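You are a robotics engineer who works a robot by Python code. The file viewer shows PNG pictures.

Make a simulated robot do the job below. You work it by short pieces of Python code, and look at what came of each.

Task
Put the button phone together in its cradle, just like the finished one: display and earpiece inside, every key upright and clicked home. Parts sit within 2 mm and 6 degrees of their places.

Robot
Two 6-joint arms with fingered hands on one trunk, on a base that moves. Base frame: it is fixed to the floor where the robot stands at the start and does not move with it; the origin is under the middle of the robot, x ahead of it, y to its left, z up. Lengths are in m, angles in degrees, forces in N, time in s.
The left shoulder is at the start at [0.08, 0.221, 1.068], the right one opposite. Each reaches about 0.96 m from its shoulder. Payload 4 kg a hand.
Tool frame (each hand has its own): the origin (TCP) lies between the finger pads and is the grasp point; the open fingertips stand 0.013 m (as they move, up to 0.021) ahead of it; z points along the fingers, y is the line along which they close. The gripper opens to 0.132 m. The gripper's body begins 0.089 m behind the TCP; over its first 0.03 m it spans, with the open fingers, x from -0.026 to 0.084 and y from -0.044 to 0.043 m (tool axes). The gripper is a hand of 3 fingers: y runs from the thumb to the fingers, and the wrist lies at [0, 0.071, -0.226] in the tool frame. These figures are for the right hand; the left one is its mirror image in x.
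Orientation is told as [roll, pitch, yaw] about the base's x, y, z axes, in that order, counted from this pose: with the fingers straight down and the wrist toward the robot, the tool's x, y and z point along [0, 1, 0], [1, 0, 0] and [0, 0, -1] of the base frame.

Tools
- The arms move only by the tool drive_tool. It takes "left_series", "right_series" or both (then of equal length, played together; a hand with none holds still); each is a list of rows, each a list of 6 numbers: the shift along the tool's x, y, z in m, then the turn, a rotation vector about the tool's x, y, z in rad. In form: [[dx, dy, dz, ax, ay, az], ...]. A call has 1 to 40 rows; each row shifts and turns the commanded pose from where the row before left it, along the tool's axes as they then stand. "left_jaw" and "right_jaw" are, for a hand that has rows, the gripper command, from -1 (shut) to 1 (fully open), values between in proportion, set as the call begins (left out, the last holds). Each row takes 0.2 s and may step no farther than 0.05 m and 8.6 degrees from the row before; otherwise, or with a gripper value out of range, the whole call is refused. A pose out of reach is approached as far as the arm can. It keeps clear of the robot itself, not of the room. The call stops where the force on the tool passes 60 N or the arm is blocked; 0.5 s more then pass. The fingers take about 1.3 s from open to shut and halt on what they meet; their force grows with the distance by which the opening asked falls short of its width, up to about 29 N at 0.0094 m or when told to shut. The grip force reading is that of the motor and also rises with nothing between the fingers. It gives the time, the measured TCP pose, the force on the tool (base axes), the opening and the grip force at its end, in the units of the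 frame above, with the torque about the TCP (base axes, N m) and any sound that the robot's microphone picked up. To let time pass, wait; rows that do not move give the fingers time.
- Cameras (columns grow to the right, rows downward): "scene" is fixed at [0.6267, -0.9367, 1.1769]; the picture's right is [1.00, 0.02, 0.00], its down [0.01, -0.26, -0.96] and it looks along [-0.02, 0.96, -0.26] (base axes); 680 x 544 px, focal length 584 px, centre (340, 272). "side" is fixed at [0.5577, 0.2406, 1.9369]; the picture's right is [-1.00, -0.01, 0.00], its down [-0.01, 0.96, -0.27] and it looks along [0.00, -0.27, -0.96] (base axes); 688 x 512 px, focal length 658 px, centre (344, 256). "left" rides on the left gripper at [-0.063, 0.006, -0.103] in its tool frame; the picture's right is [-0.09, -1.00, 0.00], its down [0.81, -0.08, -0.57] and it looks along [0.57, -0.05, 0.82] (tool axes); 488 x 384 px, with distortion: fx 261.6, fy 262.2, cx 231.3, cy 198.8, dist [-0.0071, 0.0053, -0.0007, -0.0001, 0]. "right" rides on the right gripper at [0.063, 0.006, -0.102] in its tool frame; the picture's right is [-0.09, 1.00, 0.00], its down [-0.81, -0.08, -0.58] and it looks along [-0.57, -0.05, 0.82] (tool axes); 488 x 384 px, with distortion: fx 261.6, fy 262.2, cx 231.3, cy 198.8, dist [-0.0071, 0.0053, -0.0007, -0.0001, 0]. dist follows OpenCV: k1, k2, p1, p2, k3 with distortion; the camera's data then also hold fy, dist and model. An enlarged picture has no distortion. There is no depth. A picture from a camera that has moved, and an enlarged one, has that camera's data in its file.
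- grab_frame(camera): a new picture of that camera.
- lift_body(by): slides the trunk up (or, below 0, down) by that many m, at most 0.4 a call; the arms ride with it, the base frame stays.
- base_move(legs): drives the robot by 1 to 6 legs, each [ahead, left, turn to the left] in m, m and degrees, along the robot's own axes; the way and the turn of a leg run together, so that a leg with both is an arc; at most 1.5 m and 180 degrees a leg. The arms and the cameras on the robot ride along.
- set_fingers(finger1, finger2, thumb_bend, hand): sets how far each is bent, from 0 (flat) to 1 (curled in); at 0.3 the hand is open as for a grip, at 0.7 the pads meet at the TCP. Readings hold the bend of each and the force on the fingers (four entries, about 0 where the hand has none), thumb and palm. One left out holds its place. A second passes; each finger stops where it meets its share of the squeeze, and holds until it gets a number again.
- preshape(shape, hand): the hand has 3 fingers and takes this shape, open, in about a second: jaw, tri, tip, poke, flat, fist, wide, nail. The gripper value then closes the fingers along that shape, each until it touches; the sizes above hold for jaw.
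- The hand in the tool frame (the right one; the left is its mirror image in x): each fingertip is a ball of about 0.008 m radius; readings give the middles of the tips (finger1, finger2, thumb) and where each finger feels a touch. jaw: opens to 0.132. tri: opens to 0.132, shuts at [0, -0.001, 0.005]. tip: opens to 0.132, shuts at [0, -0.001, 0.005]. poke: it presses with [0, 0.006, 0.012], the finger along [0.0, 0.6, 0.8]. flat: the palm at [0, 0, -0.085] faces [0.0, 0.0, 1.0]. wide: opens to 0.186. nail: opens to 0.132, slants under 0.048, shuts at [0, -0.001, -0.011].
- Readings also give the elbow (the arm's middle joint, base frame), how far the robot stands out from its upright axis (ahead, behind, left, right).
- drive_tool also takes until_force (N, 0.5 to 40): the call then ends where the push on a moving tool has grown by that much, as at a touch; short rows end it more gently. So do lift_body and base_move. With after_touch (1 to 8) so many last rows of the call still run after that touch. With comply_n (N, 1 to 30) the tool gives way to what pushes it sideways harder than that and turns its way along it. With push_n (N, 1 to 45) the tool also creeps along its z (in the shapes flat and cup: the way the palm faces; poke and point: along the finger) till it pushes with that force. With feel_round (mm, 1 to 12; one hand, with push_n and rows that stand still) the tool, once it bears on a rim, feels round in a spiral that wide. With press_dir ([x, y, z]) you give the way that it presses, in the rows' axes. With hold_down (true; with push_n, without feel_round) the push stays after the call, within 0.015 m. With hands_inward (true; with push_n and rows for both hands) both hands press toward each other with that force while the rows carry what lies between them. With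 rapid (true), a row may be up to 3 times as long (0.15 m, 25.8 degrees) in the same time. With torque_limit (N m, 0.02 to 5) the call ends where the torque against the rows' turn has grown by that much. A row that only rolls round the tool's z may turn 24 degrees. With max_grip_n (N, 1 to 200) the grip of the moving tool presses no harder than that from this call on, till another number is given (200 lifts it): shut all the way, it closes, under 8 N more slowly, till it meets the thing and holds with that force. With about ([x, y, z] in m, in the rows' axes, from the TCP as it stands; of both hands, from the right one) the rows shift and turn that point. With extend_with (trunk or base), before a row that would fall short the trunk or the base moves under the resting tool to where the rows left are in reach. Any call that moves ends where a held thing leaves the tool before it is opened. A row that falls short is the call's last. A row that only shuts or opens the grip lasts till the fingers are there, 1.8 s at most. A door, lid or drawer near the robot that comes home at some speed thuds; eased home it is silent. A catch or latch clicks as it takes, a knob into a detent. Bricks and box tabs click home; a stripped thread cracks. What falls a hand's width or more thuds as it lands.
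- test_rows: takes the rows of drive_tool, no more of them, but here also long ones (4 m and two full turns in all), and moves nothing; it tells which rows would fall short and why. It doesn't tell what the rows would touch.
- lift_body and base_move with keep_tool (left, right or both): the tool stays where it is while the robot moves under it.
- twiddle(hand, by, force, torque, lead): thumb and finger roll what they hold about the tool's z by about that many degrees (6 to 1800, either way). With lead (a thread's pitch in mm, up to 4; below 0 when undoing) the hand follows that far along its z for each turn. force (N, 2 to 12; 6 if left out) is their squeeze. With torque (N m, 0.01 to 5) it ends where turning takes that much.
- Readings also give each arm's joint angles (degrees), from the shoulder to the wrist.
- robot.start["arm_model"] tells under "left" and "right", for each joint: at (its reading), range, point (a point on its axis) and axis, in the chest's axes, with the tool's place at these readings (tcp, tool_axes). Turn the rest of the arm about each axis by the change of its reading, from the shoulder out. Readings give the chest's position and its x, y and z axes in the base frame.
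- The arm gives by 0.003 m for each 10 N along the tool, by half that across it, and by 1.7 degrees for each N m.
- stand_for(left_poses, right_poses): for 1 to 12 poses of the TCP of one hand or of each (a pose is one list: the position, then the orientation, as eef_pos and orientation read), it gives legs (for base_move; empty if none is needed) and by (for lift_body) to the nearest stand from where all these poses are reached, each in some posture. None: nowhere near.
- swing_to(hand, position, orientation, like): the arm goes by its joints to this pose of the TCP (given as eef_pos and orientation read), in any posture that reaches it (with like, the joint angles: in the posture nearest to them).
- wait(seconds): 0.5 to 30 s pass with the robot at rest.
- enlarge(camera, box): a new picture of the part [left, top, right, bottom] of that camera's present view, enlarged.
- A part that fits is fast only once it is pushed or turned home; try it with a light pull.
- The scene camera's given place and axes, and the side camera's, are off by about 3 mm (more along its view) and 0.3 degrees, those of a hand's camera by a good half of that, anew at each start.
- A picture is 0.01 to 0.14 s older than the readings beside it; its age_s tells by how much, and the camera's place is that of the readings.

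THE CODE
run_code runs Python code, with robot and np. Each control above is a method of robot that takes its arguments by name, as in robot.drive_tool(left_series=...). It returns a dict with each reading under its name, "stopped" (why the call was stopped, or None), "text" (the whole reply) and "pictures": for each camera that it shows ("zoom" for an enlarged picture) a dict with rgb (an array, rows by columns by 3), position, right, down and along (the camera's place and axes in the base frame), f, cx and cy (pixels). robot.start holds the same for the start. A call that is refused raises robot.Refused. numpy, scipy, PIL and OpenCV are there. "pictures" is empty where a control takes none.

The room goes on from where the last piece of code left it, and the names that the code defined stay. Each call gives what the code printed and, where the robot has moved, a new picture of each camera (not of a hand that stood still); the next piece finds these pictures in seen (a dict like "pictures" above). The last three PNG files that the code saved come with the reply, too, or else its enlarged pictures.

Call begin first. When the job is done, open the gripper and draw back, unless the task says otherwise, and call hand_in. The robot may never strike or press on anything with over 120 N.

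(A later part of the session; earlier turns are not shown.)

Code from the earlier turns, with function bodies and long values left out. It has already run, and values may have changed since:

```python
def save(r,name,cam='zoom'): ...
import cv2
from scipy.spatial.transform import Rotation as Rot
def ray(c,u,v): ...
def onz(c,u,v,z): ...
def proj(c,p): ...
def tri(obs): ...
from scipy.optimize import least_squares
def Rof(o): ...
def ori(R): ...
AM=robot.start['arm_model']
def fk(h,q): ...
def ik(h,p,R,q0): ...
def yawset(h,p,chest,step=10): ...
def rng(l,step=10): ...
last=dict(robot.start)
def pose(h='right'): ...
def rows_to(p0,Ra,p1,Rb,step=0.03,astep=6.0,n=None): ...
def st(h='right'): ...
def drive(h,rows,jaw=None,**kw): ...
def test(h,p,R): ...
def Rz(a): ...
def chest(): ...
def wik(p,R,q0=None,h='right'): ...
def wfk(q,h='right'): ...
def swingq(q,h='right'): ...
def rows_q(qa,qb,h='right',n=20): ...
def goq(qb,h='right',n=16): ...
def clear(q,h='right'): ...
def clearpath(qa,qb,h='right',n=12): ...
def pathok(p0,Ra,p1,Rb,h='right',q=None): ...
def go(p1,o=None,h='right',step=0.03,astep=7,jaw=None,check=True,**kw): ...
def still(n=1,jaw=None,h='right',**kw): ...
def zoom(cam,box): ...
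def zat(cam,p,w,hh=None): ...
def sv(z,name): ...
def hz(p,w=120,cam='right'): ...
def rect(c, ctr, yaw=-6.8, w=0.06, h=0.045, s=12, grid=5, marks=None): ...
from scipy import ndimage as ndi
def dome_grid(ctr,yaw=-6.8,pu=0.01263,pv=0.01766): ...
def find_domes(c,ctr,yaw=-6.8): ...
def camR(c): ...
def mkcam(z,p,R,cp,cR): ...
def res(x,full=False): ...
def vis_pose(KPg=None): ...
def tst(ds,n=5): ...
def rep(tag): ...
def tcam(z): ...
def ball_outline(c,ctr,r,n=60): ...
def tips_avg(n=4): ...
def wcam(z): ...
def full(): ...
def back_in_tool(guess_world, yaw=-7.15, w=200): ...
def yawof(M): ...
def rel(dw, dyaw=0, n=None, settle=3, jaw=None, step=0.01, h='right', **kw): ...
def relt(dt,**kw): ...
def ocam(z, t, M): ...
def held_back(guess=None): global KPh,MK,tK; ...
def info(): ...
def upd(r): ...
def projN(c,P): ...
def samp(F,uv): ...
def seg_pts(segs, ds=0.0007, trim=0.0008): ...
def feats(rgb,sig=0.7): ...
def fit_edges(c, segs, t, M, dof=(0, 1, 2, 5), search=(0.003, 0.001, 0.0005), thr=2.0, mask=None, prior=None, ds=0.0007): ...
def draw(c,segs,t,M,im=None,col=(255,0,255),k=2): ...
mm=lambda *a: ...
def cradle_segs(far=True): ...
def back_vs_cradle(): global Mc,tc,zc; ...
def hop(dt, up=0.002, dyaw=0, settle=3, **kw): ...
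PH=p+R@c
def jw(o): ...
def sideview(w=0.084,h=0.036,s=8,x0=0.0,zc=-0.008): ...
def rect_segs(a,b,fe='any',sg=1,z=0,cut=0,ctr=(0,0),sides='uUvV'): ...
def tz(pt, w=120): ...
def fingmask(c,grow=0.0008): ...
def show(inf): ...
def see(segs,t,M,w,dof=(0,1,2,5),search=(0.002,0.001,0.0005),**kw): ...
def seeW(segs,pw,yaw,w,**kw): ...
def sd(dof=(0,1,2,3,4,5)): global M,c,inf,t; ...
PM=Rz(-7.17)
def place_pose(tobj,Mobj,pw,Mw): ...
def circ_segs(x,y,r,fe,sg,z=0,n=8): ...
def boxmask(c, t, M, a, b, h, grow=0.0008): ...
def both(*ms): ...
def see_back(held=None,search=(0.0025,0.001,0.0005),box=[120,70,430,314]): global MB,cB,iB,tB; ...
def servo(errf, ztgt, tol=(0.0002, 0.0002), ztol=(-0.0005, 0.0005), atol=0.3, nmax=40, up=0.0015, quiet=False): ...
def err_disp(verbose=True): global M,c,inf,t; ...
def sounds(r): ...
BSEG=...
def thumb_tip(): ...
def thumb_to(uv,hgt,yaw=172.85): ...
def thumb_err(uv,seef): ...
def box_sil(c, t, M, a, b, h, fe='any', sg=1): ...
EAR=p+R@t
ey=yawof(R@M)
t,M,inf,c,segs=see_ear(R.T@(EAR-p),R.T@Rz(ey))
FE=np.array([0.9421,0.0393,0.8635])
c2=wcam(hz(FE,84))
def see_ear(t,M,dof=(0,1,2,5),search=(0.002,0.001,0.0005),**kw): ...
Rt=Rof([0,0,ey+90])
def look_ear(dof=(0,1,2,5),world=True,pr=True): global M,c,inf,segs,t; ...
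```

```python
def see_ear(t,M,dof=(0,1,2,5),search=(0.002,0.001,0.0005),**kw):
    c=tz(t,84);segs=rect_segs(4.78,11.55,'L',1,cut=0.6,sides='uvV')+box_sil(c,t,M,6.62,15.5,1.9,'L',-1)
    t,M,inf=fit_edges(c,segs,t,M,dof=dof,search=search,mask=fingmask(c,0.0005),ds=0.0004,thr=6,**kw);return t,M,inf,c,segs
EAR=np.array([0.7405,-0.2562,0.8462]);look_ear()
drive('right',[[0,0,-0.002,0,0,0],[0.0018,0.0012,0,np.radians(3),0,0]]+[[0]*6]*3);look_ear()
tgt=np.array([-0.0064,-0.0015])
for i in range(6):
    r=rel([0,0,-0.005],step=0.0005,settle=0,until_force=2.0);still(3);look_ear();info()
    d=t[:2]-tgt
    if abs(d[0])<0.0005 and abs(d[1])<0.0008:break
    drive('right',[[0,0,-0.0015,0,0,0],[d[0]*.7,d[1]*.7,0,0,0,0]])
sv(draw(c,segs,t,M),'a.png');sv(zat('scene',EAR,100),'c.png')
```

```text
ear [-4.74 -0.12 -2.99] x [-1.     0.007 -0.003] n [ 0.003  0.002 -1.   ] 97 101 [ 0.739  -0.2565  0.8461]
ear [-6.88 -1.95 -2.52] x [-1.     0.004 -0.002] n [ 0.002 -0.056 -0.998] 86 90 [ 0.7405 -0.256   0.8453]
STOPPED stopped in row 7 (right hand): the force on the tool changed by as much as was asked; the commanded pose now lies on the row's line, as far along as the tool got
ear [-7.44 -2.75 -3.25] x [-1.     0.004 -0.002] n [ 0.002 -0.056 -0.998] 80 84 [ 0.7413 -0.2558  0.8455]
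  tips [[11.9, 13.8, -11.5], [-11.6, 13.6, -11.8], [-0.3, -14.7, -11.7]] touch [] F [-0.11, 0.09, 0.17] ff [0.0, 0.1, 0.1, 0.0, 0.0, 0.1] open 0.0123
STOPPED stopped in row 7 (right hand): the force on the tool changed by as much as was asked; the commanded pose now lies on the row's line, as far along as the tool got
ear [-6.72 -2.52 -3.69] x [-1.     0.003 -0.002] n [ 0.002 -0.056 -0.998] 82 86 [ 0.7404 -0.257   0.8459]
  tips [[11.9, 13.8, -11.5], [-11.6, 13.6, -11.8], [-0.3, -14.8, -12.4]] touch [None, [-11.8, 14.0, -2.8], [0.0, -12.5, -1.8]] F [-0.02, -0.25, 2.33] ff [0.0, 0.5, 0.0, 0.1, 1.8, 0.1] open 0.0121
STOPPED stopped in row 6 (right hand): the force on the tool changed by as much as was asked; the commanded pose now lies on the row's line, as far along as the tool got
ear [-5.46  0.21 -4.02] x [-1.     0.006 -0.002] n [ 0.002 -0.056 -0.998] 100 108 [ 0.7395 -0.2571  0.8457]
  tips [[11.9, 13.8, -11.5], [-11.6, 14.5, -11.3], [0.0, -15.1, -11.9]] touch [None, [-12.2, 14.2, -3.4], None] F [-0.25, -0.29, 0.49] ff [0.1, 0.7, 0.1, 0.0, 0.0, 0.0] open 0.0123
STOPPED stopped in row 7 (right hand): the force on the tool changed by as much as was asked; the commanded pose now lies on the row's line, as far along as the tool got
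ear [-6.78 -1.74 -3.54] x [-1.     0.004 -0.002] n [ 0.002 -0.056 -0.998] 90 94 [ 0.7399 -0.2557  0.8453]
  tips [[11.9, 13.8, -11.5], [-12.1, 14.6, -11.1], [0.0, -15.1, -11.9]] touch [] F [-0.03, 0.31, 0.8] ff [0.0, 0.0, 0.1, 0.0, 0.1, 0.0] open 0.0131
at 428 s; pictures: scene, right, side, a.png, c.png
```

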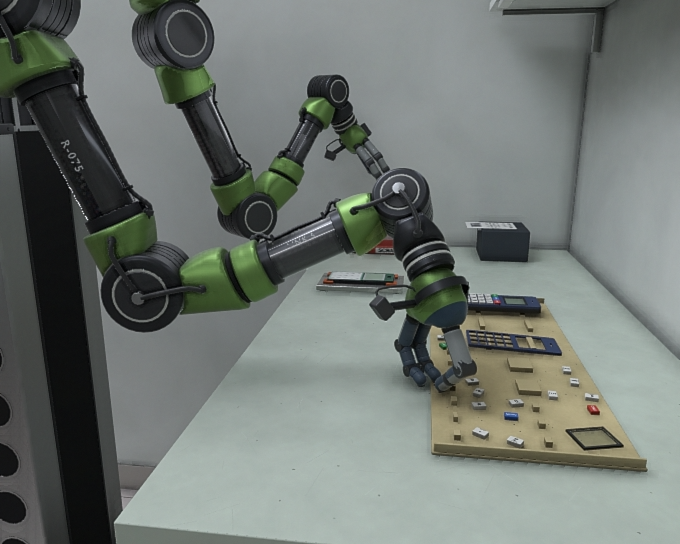

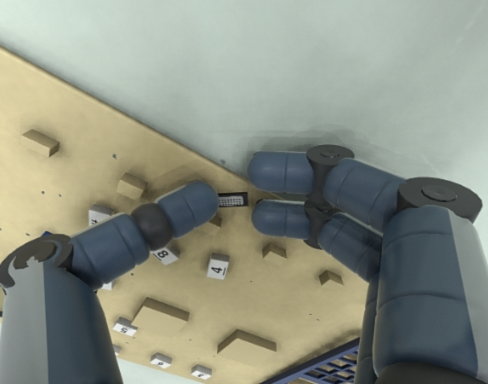

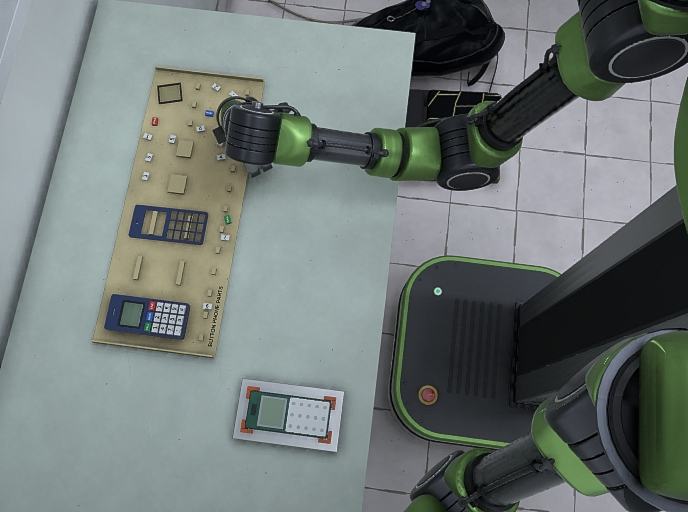

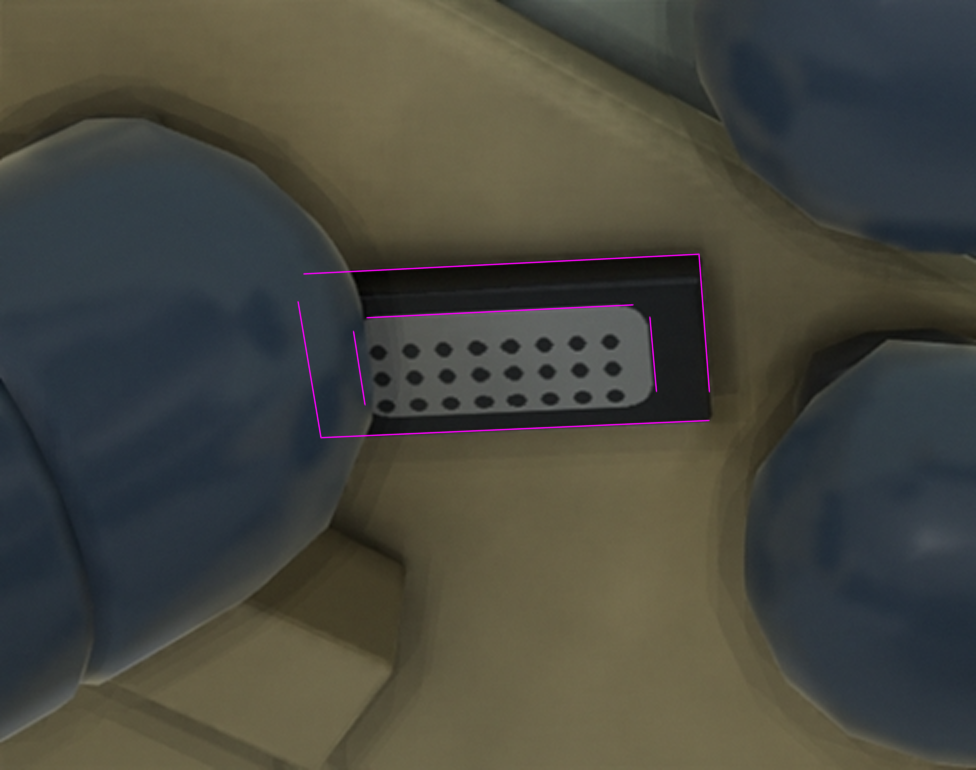

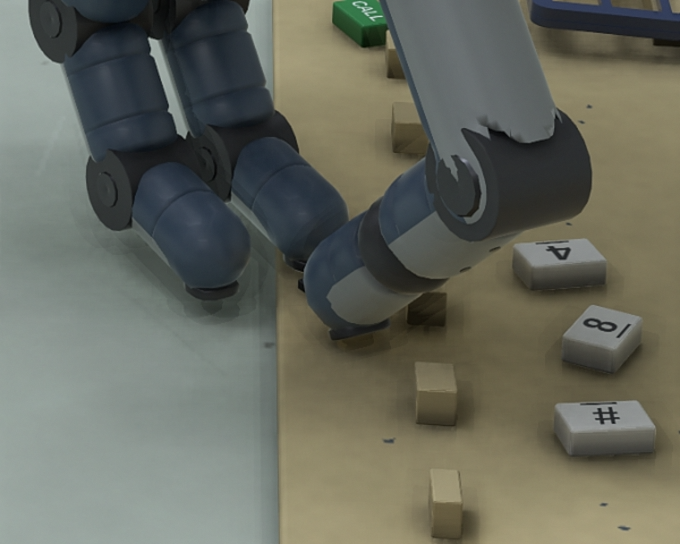

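```python
r=still(6,jaw=-1,max_grip_n=4);info();look_ear(dof=(0,1,5),world=False);print(sounds(r))
a=draw(c,segs,t,M)
sv(a,'a.png');sv(zat('scene',EAR,100),'c.png')
```

```text
tips [[11.8, 7.8, -11.8], [-12.6, 12.0, -11.6], [0.4, -12.2, -11.6]] touch [None, [-7.7, 7.2, -3.4], [-5.2, -8.9, -1.3]] F [-0.11, -0.25, 0.46] ff [0.1, 3.2, 0.1, 0.0, 3.1, 0.1] open 0.0044
ear [-6.93 -0.89 -3.59] x [-1.    -0.029 -0.   ] n [ 0.002 -0.056 -0.998] 58 65 [ 0.7396 -0.2549  0.8455]
[]
at 430 s; pictures: scene, right, side, a.png, c.png
```

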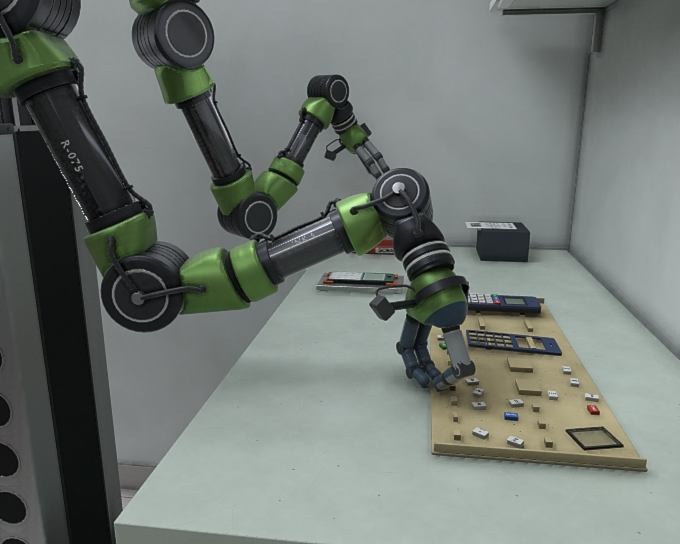

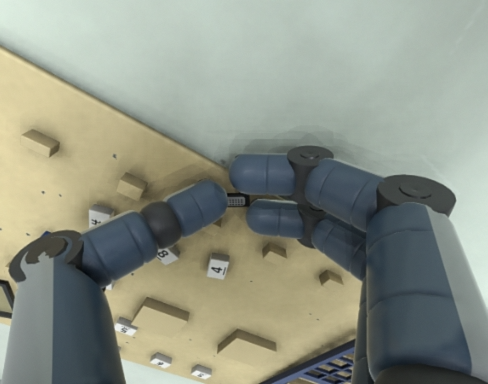

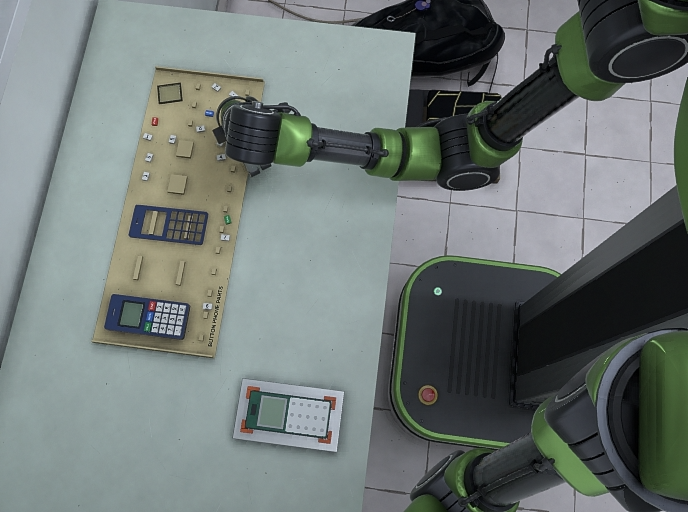

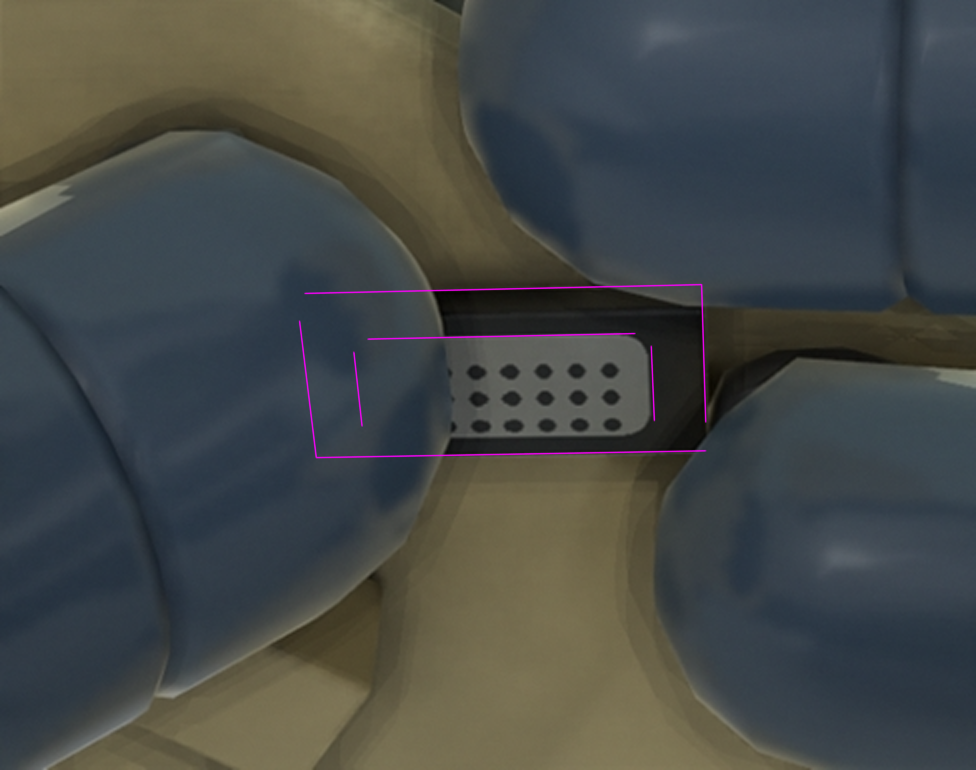

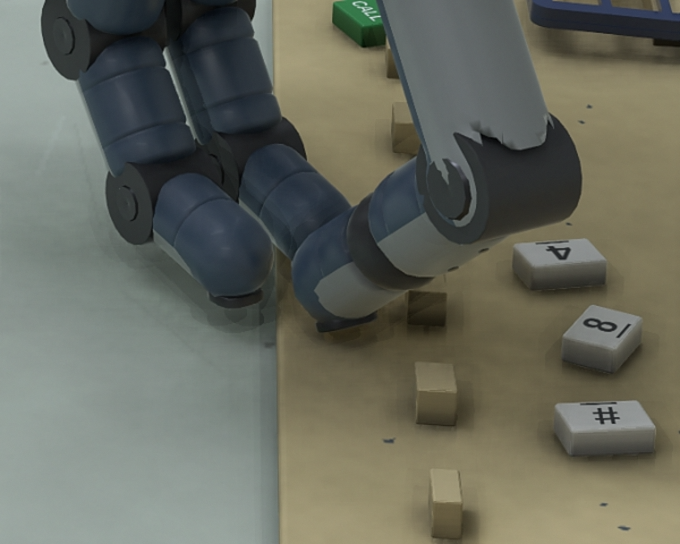

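```python
for d in (0.002,0.003,0.005):
    r=rel([0,0,d],step=0.001);look_ear(dof=(0,1,5),world=False);info()
    if r['stopped'] or last['right_finger forces'][1]<1:break
sv(draw(c,segs,t,M),'a.png');sv(zat('scene',EAR,100),'c.png')
```

```text
ear [-6.92 -0.87 -3.59] x [-1.    -0.028 -0.   ] n [ 0.002 -0.056 -0.998] 59 65 [ 0.7398 -0.2541  0.846 ]
  tips [[11.8, 7.8, -11.8], [-12.6, 12.0, -11.6], [0.4, -12.2, -11.6]] touch [None, [-7.4, 6.8, -3.3], [-4.1, -9.3, -2.1]] F [0.09, -0.17, 0.0] ff [0.0, 2.8, 0.0, 0.0, 2.9, 0.0] open 0.0044
ear [-6.92 -0.88 -3.59] x [-1.   -0.03 -0.  ] n [ 0.002 -0.056 -0.998] 54 65 [ 0.7397 -0.2549  0.851 ]
  tips [[11.8, 7.8, -11.8], [-12.6, 12.0, -11.6], [0.4, -12.2, -11.6]] touch [None, [-6.0, 6.9, -3.0], [-4.9, -9.1, -1.9]] F [-0.17, -0.2, 0.01] ff [0.1, 2.9, 0.0, 0.1, 2.9, 0.0] open 0.0044
ear [-6.92 -0.85 -3.59] x [-1.   -0.03 -0.  ] n [ 0.002 -0.056 -0.998] 61 65 [ 0.7402 -0.2547  0.8553]
  tips [[11.8, 7.8, -11.8], [-12.6, 12.0, -11.6], [0.4, -12.2, -11.6]] touch [None, [-7.1, 7.4, -3.6], [-4.6, -9.6, -2.1]] F [-0.14, 0.05, 0.06] ff [0.0, 2.9, 0.0, 0.0, 2.9, 0.0] open 0.0044
at 435 s; pictures: scene, right, side, a.png, c.png
```

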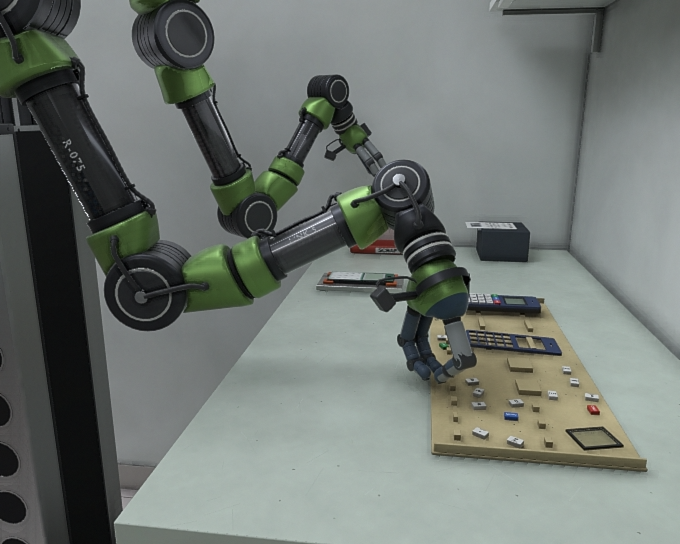

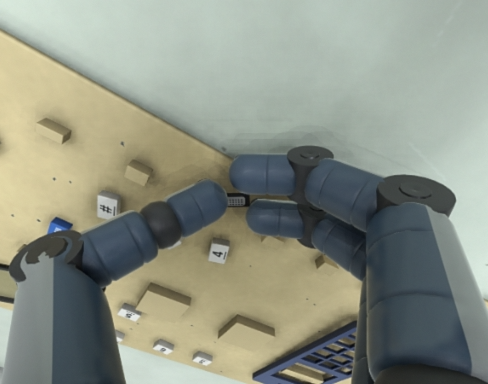

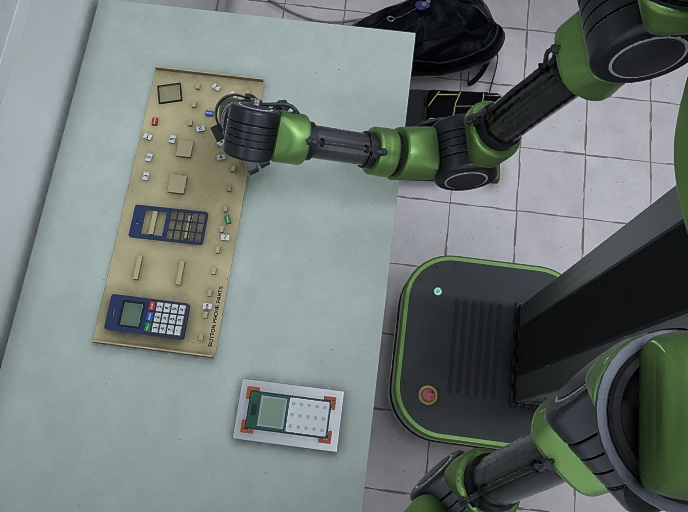

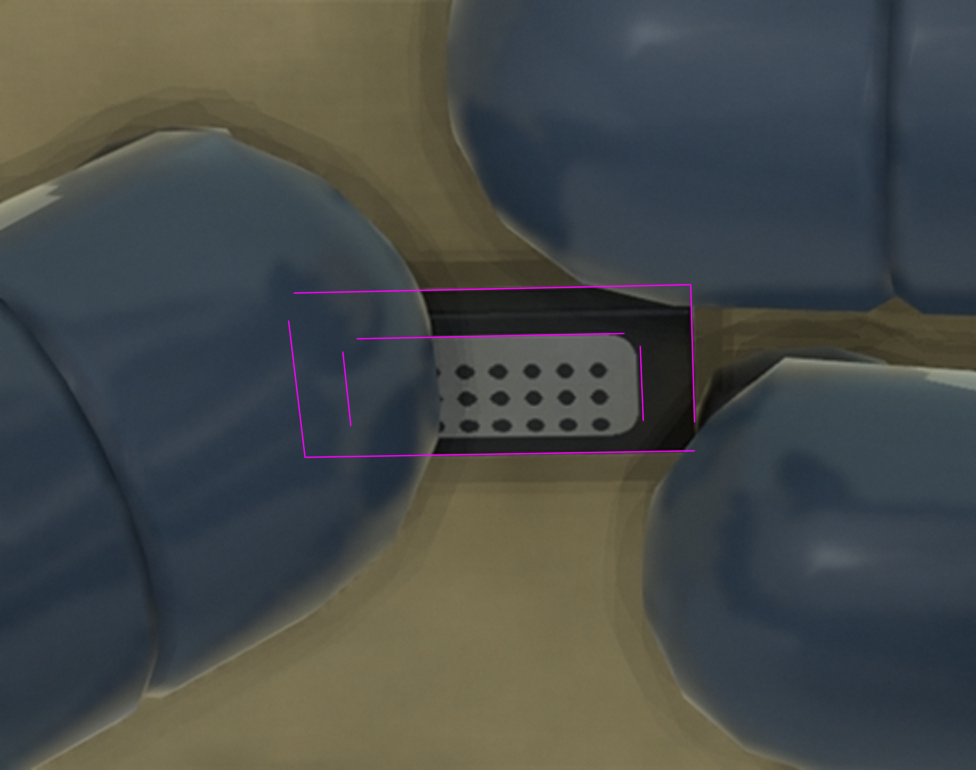

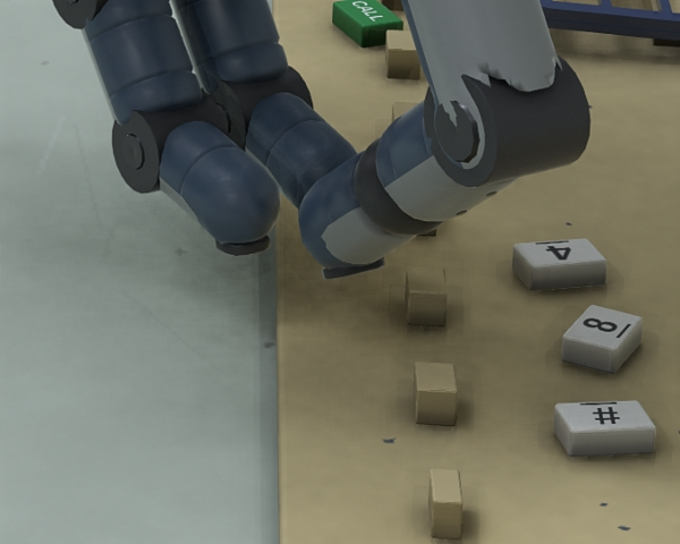

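```python
tE,ME=t.copy(),M.copy()
WSP=np.array([0.795,0.15,1.125])
def wrist_off():
    a,b,pts=fk('right',AM['right']['at']);return b.T@(pts[5]-a)
WO=wrist_off();print(WO)
def wrist_q(R,q0):
    def f(x):
        q=np.array(q0,float);q[4:]=x;return Rot.from_matrix(wfk(q)[1]@R.T).as_rotvec()
    q=np.array(q0,float);q[4:]=least_squares(f,q[4:]).x;return q
def spin_plan(y0,y1,Rloc=np.eye(3)):
    # yaw sweep from y0 to y1 (degrees, unwrapped) with the wrist fixed at WSP
    R=Rof([0,0,y0])@Rloc;q,e,_=wik(WSP-R@WO,R);assert e<1e-3,(q,e)
    n=int(np.ceil(abs(y1-y0)/7));Q=[];q=q.copy()
    for i in range(n+1):
        q=wrist_q(Rof([0,0,y0+(y1-y0)*i/n])@Rloc,q);q2=q.copy();q2[5]=max(q2[5],-111);Q.append(q2)
    return np.array(Q)
def tool_yaw(R=None):
    R=pose()[1] if R is None else R;return float(np.degrees(np.arctan2(R[1,1],R[0,1])))%360
def spin(y1,Rloc=None,dry=False):
    # change wrist branch: ends at yaw y1 (0..360) over the spin spot
    p,R=pose();y0=tool_yaw()
    if Rloc is None:Rloc=Rof([0,0,y0]).T@R
    A=last['right_joint angles'][6]<0
    ys=min(y0,150) if A else max(y0,270)
    Rs_=Rof([0,0,ys])@Rloc
    Q=spin_plan(ys,y1-360,Rloc) if A else spin_plan(ys-360,y1,Rloc)
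    P=[wfk(q) for q in Q];print('j range',Q[:,4:].min(0).round(),Q[:,4:].max(0).round(),'z',round(min(a[2] for a,_,_ in P),3),round(max(a[2] for a,_,_ in P),3))
    if dry:return
    assert np.abs(Q[:,6]).max()<171 and min(a[2] for a,_,_ in P)>0.882
    go(P[0][0],P[0][1],step=0.02)
    rows=sum([rows_to(P[i][0],P[i][1],P[i+1][0],P[i+1][1],step=0.04,astep=8.4) for i in range(len(P)-1)],[])
    for k in range(0,len(rows),40):
        tx=robot.test_rows(right_series=rows[k:k+40])['text']
        assert tx.startswith('every'),tx
        r=drive('right',rows[k:k+40])
        assert not r['stopped'],r['stopped']
rel([0,0,0.03],step=0.006)
spin(263,dry=True)
print(wik(PH+PM@[0.056,0,0.01],Rof([0,0,262.85]),[-50,30,0,90,40,-90,140])[:2])
```

```text
[ 0.0001  0.0707 -0.2256]
j range [ -44. -111.  -92.] [ 44. -70. 126.] z 0.891 0.904
(array([-43.4351,  32.9044,   0.    ,  76.2553,  28.2688, -80.4575, 135.9299]), np.float64(8.972542972605441e-09))
at 436 s; pictures: scene, right, side
```

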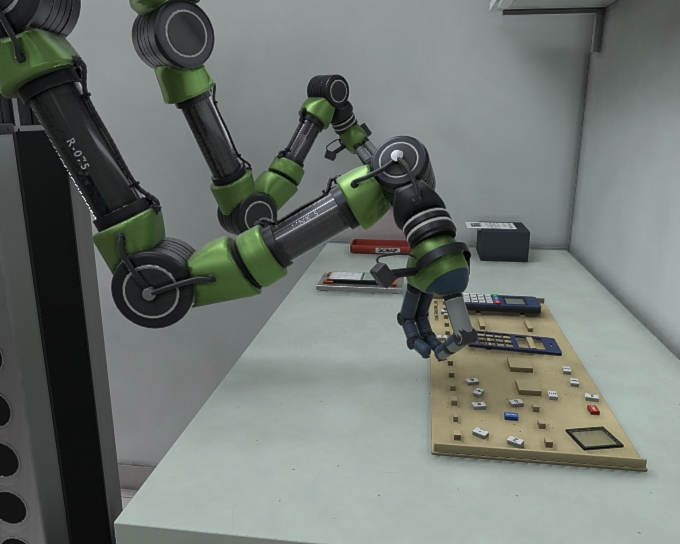

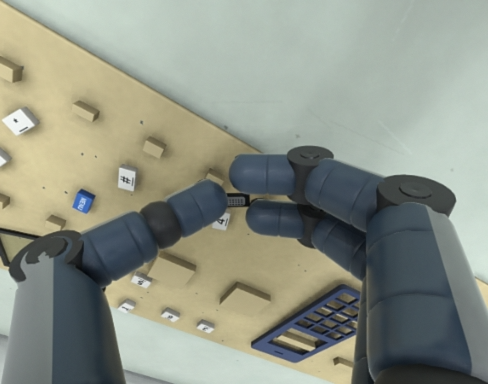

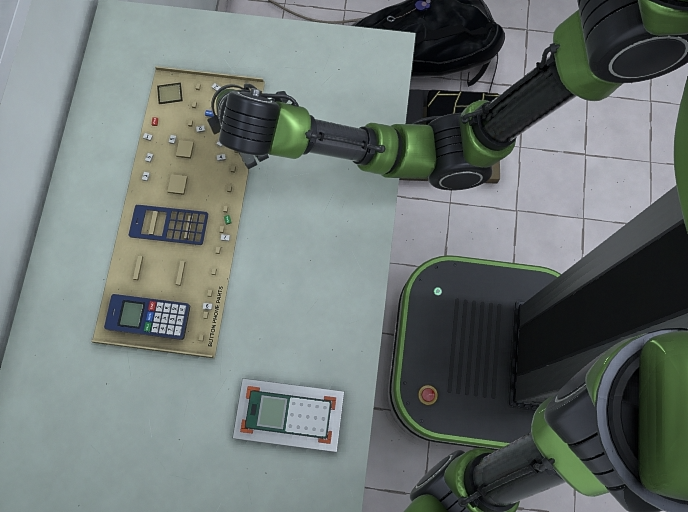

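```python
spin(263);st();look_ear(dof=(0,1,5),world=False);tE,ME=t.copy(),M.copy()
EM=PM@Rz(180)
pt,Rt=place_pose(tE,ME,PH+PM@[0.0559,0,0.025],EM);go(pt,Rt,step=0.02)
pt,Rt=place_pose(tE,ME,PH+PM@[0.0559,0,0.012],EM);go(pt,Rt,step=0.005);still(3);st();info()
cB=tz(np.array([0.0,0,0.012]),230);sv(cv2.resize(cB['rgb'],None,fx=2,fy=2,interpolation=cv2.INTER_CUBIC),'a.png')
```

```text
j range [ -44. -111.  -92.] [ 44. -70. 126.] z 0.891 0.904
t=449.6 right pos [0.8064, 0.2311, 0.9033] ori [-0.1, 3.1, -96.9] F [0.2, 0.5, 0.6] open 0.003 grip 4.4 q [-39.9, 52.0, 0.0, 46.7, 33.8, -71.1, 126.4] stopped None
ear [-6.65 -0.57 -3.61] x [-0.999 -0.036  0.   ] n [ 0.002 -0.056 -0.998] 37 40 [0.7998 0.2323 0.9069]
t=453.0 right pos [0.7102, 0.1968, 0.8687] ori [-0.2, 3.2, -95.0] F [0.6, -0.5, -0.3] open 0.003 grip 3.8 q [-41.9, 32.1, 0.0, 76.7, 32.5, -79.7, 132.3] stopped None
  tips [[11.8, 6.0, -12.6], [-11.7, 12.2, -9.8], [0.5, -11.5, -12.5]] touch [None, [-7.4, 6.7, -2.7], [-4.7, -8.5, -2.4]] F [-0.27, -0.24, 0.09] ff [0.0, 3.4, 0.0, 0.0, 3.6, 0.1] open 0.003
at 453 s; pictures: scene, right, side, a.png
```

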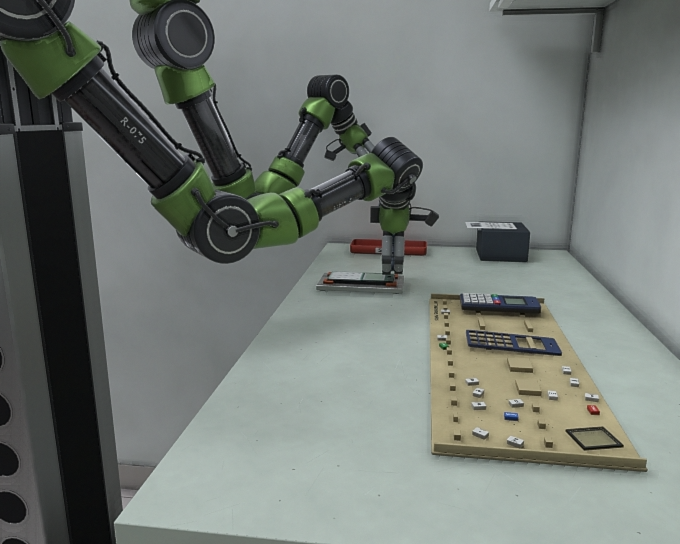

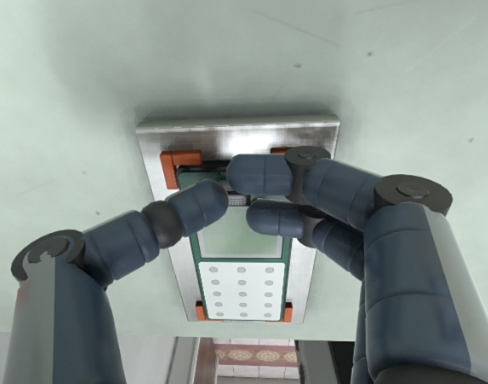

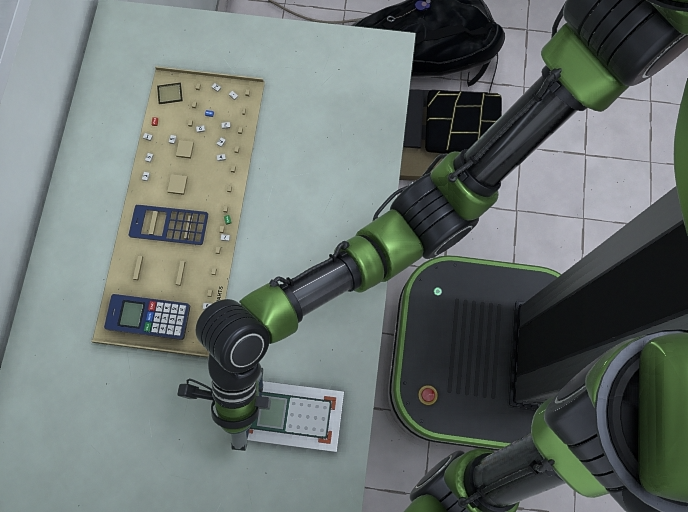

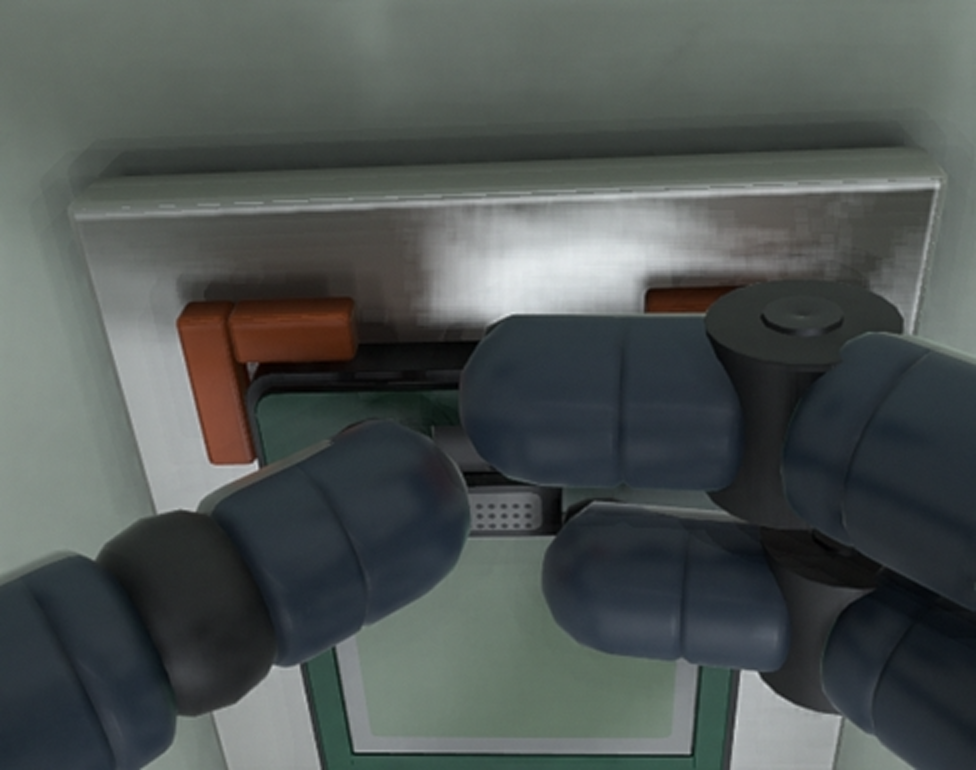

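```python
BSEG2=BSEG[:120]+rect_segs(35.2,42.2,'gr',1,cut=1,ctr=(25.87,0.3),z=-0.75,sides='uvV')+rect_segs(64.45,53.55,'L',1,ctr=(-31.2,0),cut=3,z=-0.15,sides='UvV')
BSEG2+=[(mm(64.45,8,-0.1),mm(64.45,24,-0.1),[1,0,0],'gr',1),(mm(64.45,-24,-0.1),mm(64.45,-8,-0.1),[1,0,0],'gr',1),(mm(5,28.6,-0.1),mm(60,28.6,-0.1),[0,1,0],'gr',1),(mm(5,-28.6,-0.1),mm(60,-28.6,-0.1),[0,-1,0],'gr',1)]
def see_back2(search=(0.0025,0.001,0.0005),dof=(0,1,2,5),pr=None):
    global tB,MB,cB,iB
    cB=tcam(zoom('right',[140,150,340,307]));p,R=pose();m=fingmask(cB,0.0012)
    tB,MB,iB=fit_edges(cB,BSEG2,R.T@(PH-p),R.T@PM,search=search,mask=m,dof=dof)
    return tB,MB
def err_ear(verbose=True):
    global t,M,c,inf,segs
    t,M,inf,c,segs=see_ear(tE,ME,dof=(0,1,5),search=(0.0007,0.0004))
    see_back2()
    e=MB.T@(t-tB)-[0.0559,0.0001,0.0019];ang=np.degrees(Rot.from_matrix(MB.T@M@Rz(180)).as_rotvec())
    if verbose:print('err',(e*1000).round(2),ang.round(2),'fit',inf['inl'],iB['inl'],iB['n'],'held',(t*1000).round(2),M[:,0],last.get('right_mean force'))
    return e,ang
e,ang=err_ear()
relt(-MB@(e-[0,0,0.003]),dyaw=-ang[2],step=0.003);e,ang=err_ear();print({k:v for k,v in show(iB)['per'].items() if k>=120},show(inf))
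sv(draw(cB,BSEG2,tB,MB),'a.png');sv(draw(c,segs,t,M),'b.png')
```

```text
err [ 0.49  1.34 10.03] [-0.01  0.3  -0.11] fit 33 430 520 held [-6.61 -0.59 -3.6 ] [-0.9992 -0.0409  0.0005] [-0.27, -0.24, 0.09]
err [-1.11  0.55  2.1 ] [-0.01  0.3   0.22] fit 34 376 461 held [-6.64 -0.58 -3.6 ] [-0.9994 -0.0353  0.0002] [0.23, -0.22, 0.19]
{120: (0.35, 55), 121: (0.37, 21), 122: (-0.12, 26), 123: (-0.0, 65), 124: (-0.0, 45), 125: (0.01, 48), 126: (0.44, 6), 128: (0.04, 25), 129: (-0.07, 26)} {'n': 40, 'N': 121, 'med': 0.32, 'inl': 34, 'per': {0: (0.05, 11), 2: (-0.02, 4), 3: (-0.07, 4), 4: (0.01, 18), 6: (0.07, 3)}}
at 454 s; pictures: scene, right, side, a.png, b.png
```

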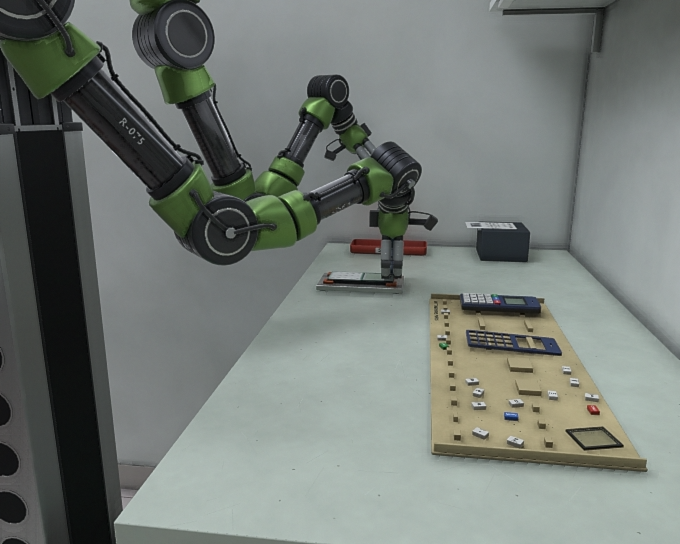

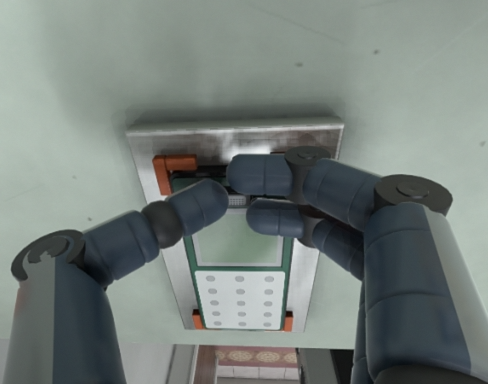

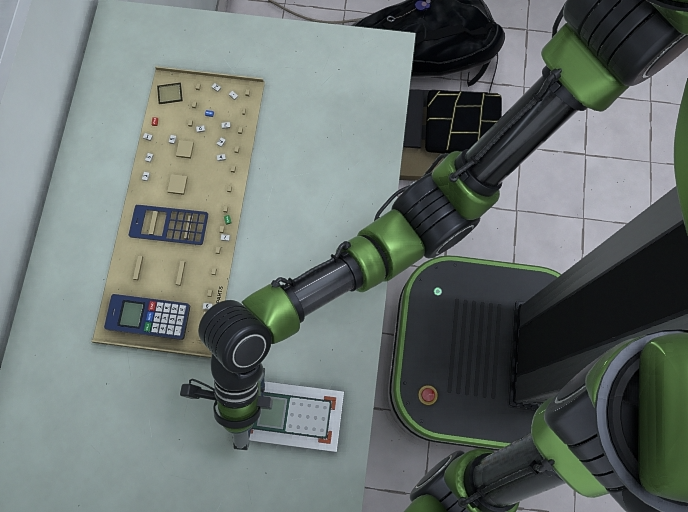

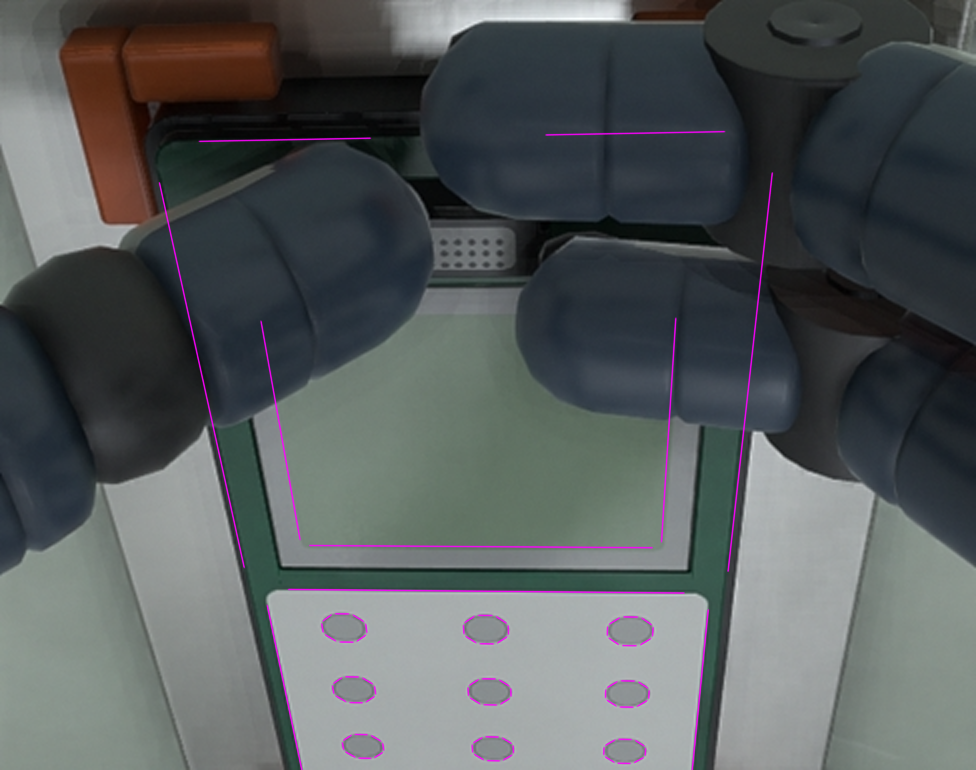

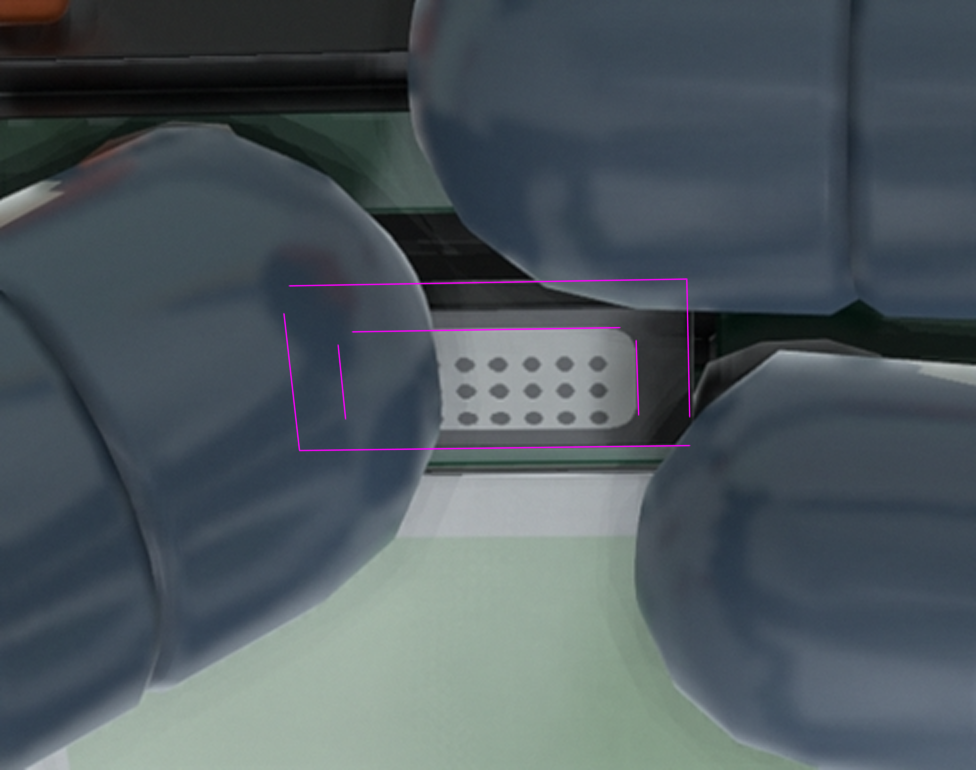

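```python
EDOT=np.array([[x,4.22-1.277*k,0] for x in(-0.71,0.57,1.85) for k in range(8)])/1000
def ear_dots(t,M):
    c=tz(t,84);g=ndi.gaussian_filter(c['rgb'].astype(float).mean(2),0.8);P=t+EDOT@M.T;uv=projN(c,P);ok=fingmask(c,0.0003)(P,uv);O=[];L=[]
    for i in np.where(ok)[0]:
        u,v=uv[i]
        for it in range(3):
            yy,xx=np.mgrid[-5:5.1:.5,-6.5:6.6:.5];w=samp(g,np.stack([u+xx,v+yy],-1));lo,hi=w.min(),np.percentile(w,80)
            ww=np.clip((hi+lo)/2-w,0,None)*((xx/6.5)**2+(yy/5)**2<1);u+=(ww*xx).sum()/ww.sum();v+=(ww*yy).sum()/ww.sum()
        if hi-lo>20:O.append((u,v));L.append(EDOT[i])
    O=np.array(O);L=np.array(L)
    def up(x): return t+M@[x[0]/1000,x[1]/1000,0],M@Rz(x[2])
    s=least_squares(lambda x:(projN(c,up(x)[0]+L@up(x)[1].T)-O).ravel(),np.zeros(3),loss='soft_l1',f_scale=0.3)
    return *up(s.x),len(O),float(np.median(np.abs(s.fun))),c
t2,M2,n,md,c=ear_dots(tE,ME);print(t2*1000,M2[:,0],n,md);tE,ME=t2,M2
BSEG2=BSEG[:120]+rect_segs(35.5,42.45,'gr',1,cut=1,ctr=(25.8,0.06),z=-0.4,sides='uvV')+BSEG2[123:126]+BSEG2[128:]
def err_ear(verbose=True):
    global t,M,c
    t,M,n,md,c=ear_dots(tE,ME);see_back2()
    e=MB.T@(t-tB)-[0.0559,0.0001,0.0019];ang=np.degrees(Rot.from_matrix(MB.T@M@Rz(180)).as_rotvec())
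    if verbose:print('err',(e*1000).round(2),ang.round(2),'fit',n,md,iB['inl'],iB['n'],'held',(t*1000).round(2),M[:,0],last.get('right_mean force'))
    return e,ang
e,ang=err_ear();print({k:v for k,v in show(iB)['per'].items() if k>=120})
im=draw(c,rect_segs(7.6,16.5,ctr=(55.9,0.1),z=-0.1)+rect_segs(42,48,ctr=(25.8,0.06),z=-0.4)+rect_segs(128.9,57.2,z=-0.1),tB,MB,col=(255,255,0))
sv(draw(c,rect_segs(6.62,15.5),t,M,im),'b.png')
```

```text
[-6.6209 -0.5672 -3.6056] [-0.9989 -0.0459  0.0008] 15 0.16795761844902302
err [-1.13  0.47  2.12] [-0.01  0.3  -0.43] fit 15 0.15880644296824187 454 454 held [-6.62 -0.57 -3.61] [-0.999  -0.0458  0.0008] [0.23, -0.22, 0.19]
{120: (-0.03, 55), 121: (-0.03, 21), 122: (-0.12, 26), 123: (-0.04, 65), 124: (0.01, 45), 125: (0.02, 48), 126: (0.01, 25), 127: (-0.03, 25)}
at 454 s; pictures: b.png
```

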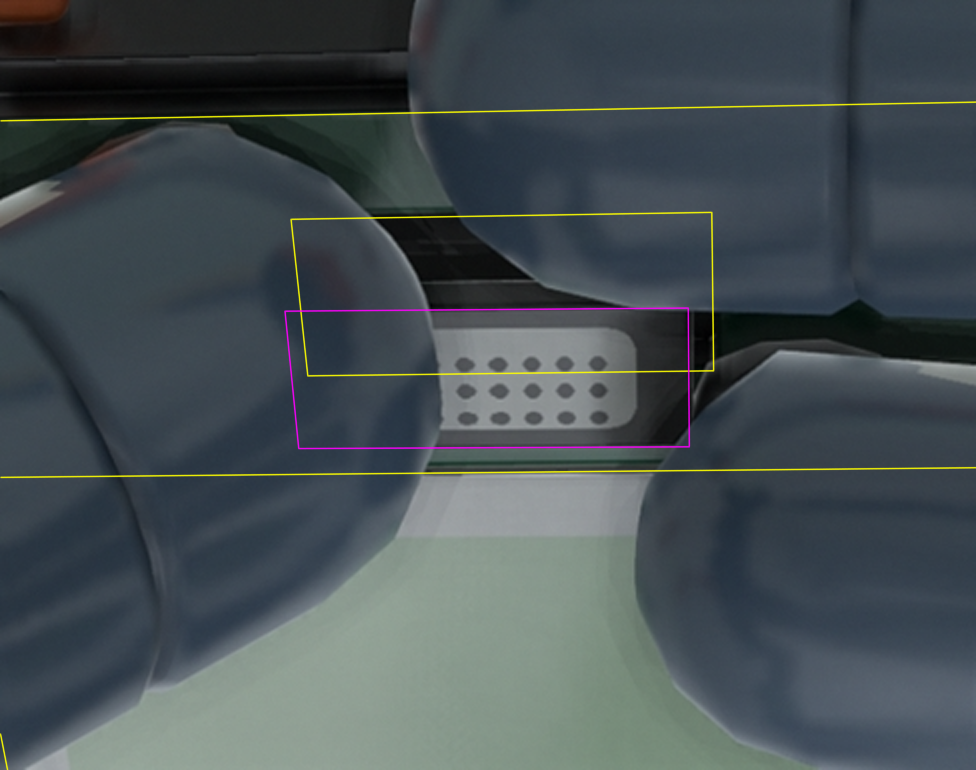

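```python
ok=servo(err_ear,0.0006,tol=(0.00022,0.00025),ztol=(-0.0006,0.0004),atol=0.6)
e,ang=err_ear();info()
im=draw(c,rect_segs(7.6,16.5,ctr=(55.9,0.1),z=-0.1),tB,MB,col=(255,255,0));sv(im,'a.png')
if ok:
    r=still(4,jaw=jw(0.012));print(sounds(r));info()
    rel([0,0,0.006],step=0.002);see_back2()
    c=tz(tB+MB@[0.0559,0,0],84);sv(draw(c,rect_segs(7.6,16.5,ctr=(55.9,0.1),z=-0.1),tB,MB,col=(255,255,0)),'b.png')
```

```text
aligned after 22 [[0.77, 1.55, 0.22, 0.4], [0.42, 1.03, 0.15, 0.37], [-0.14, 0.21, 0.21, -0.24]]
err [-0.15  0.2   0.2 ] [ 0.01 -0.1  -0.23] fit 17 0.30173876818783185 423 425 held [-6.91 -0.91 -3.59] [-0.9985 -0.0552  0.0013] [0.51, -0.27, 0.66]
  tips [[11.8, 6.0, -12.6], [-11.5, 11.8, -10.1], [0.5, -11.8, -11.8]] touch [None, [-8.1, 8.1, -3.6], [-5.4, -9.0, -1.6]] F [0.51, -0.27, 0.66] ff [0.0, 4.8, 0.0, 0.0, 3.7, 0.0] open 0.0039
[]
  tips [[12.1, 9.7, -12.6], [-12.4, 16.7, -10.7], [0.7, -14.8, -12.3]] touch [None, [-12.3, 16.4, -2.5], None] F [0.23, 0.09, 0.8] ff [0.1, 1.1, 0.0, 0.1, 0.0, 0.0] open 0.0115
at 491 s; pictures: scene, right, side, a.png, b.png
```

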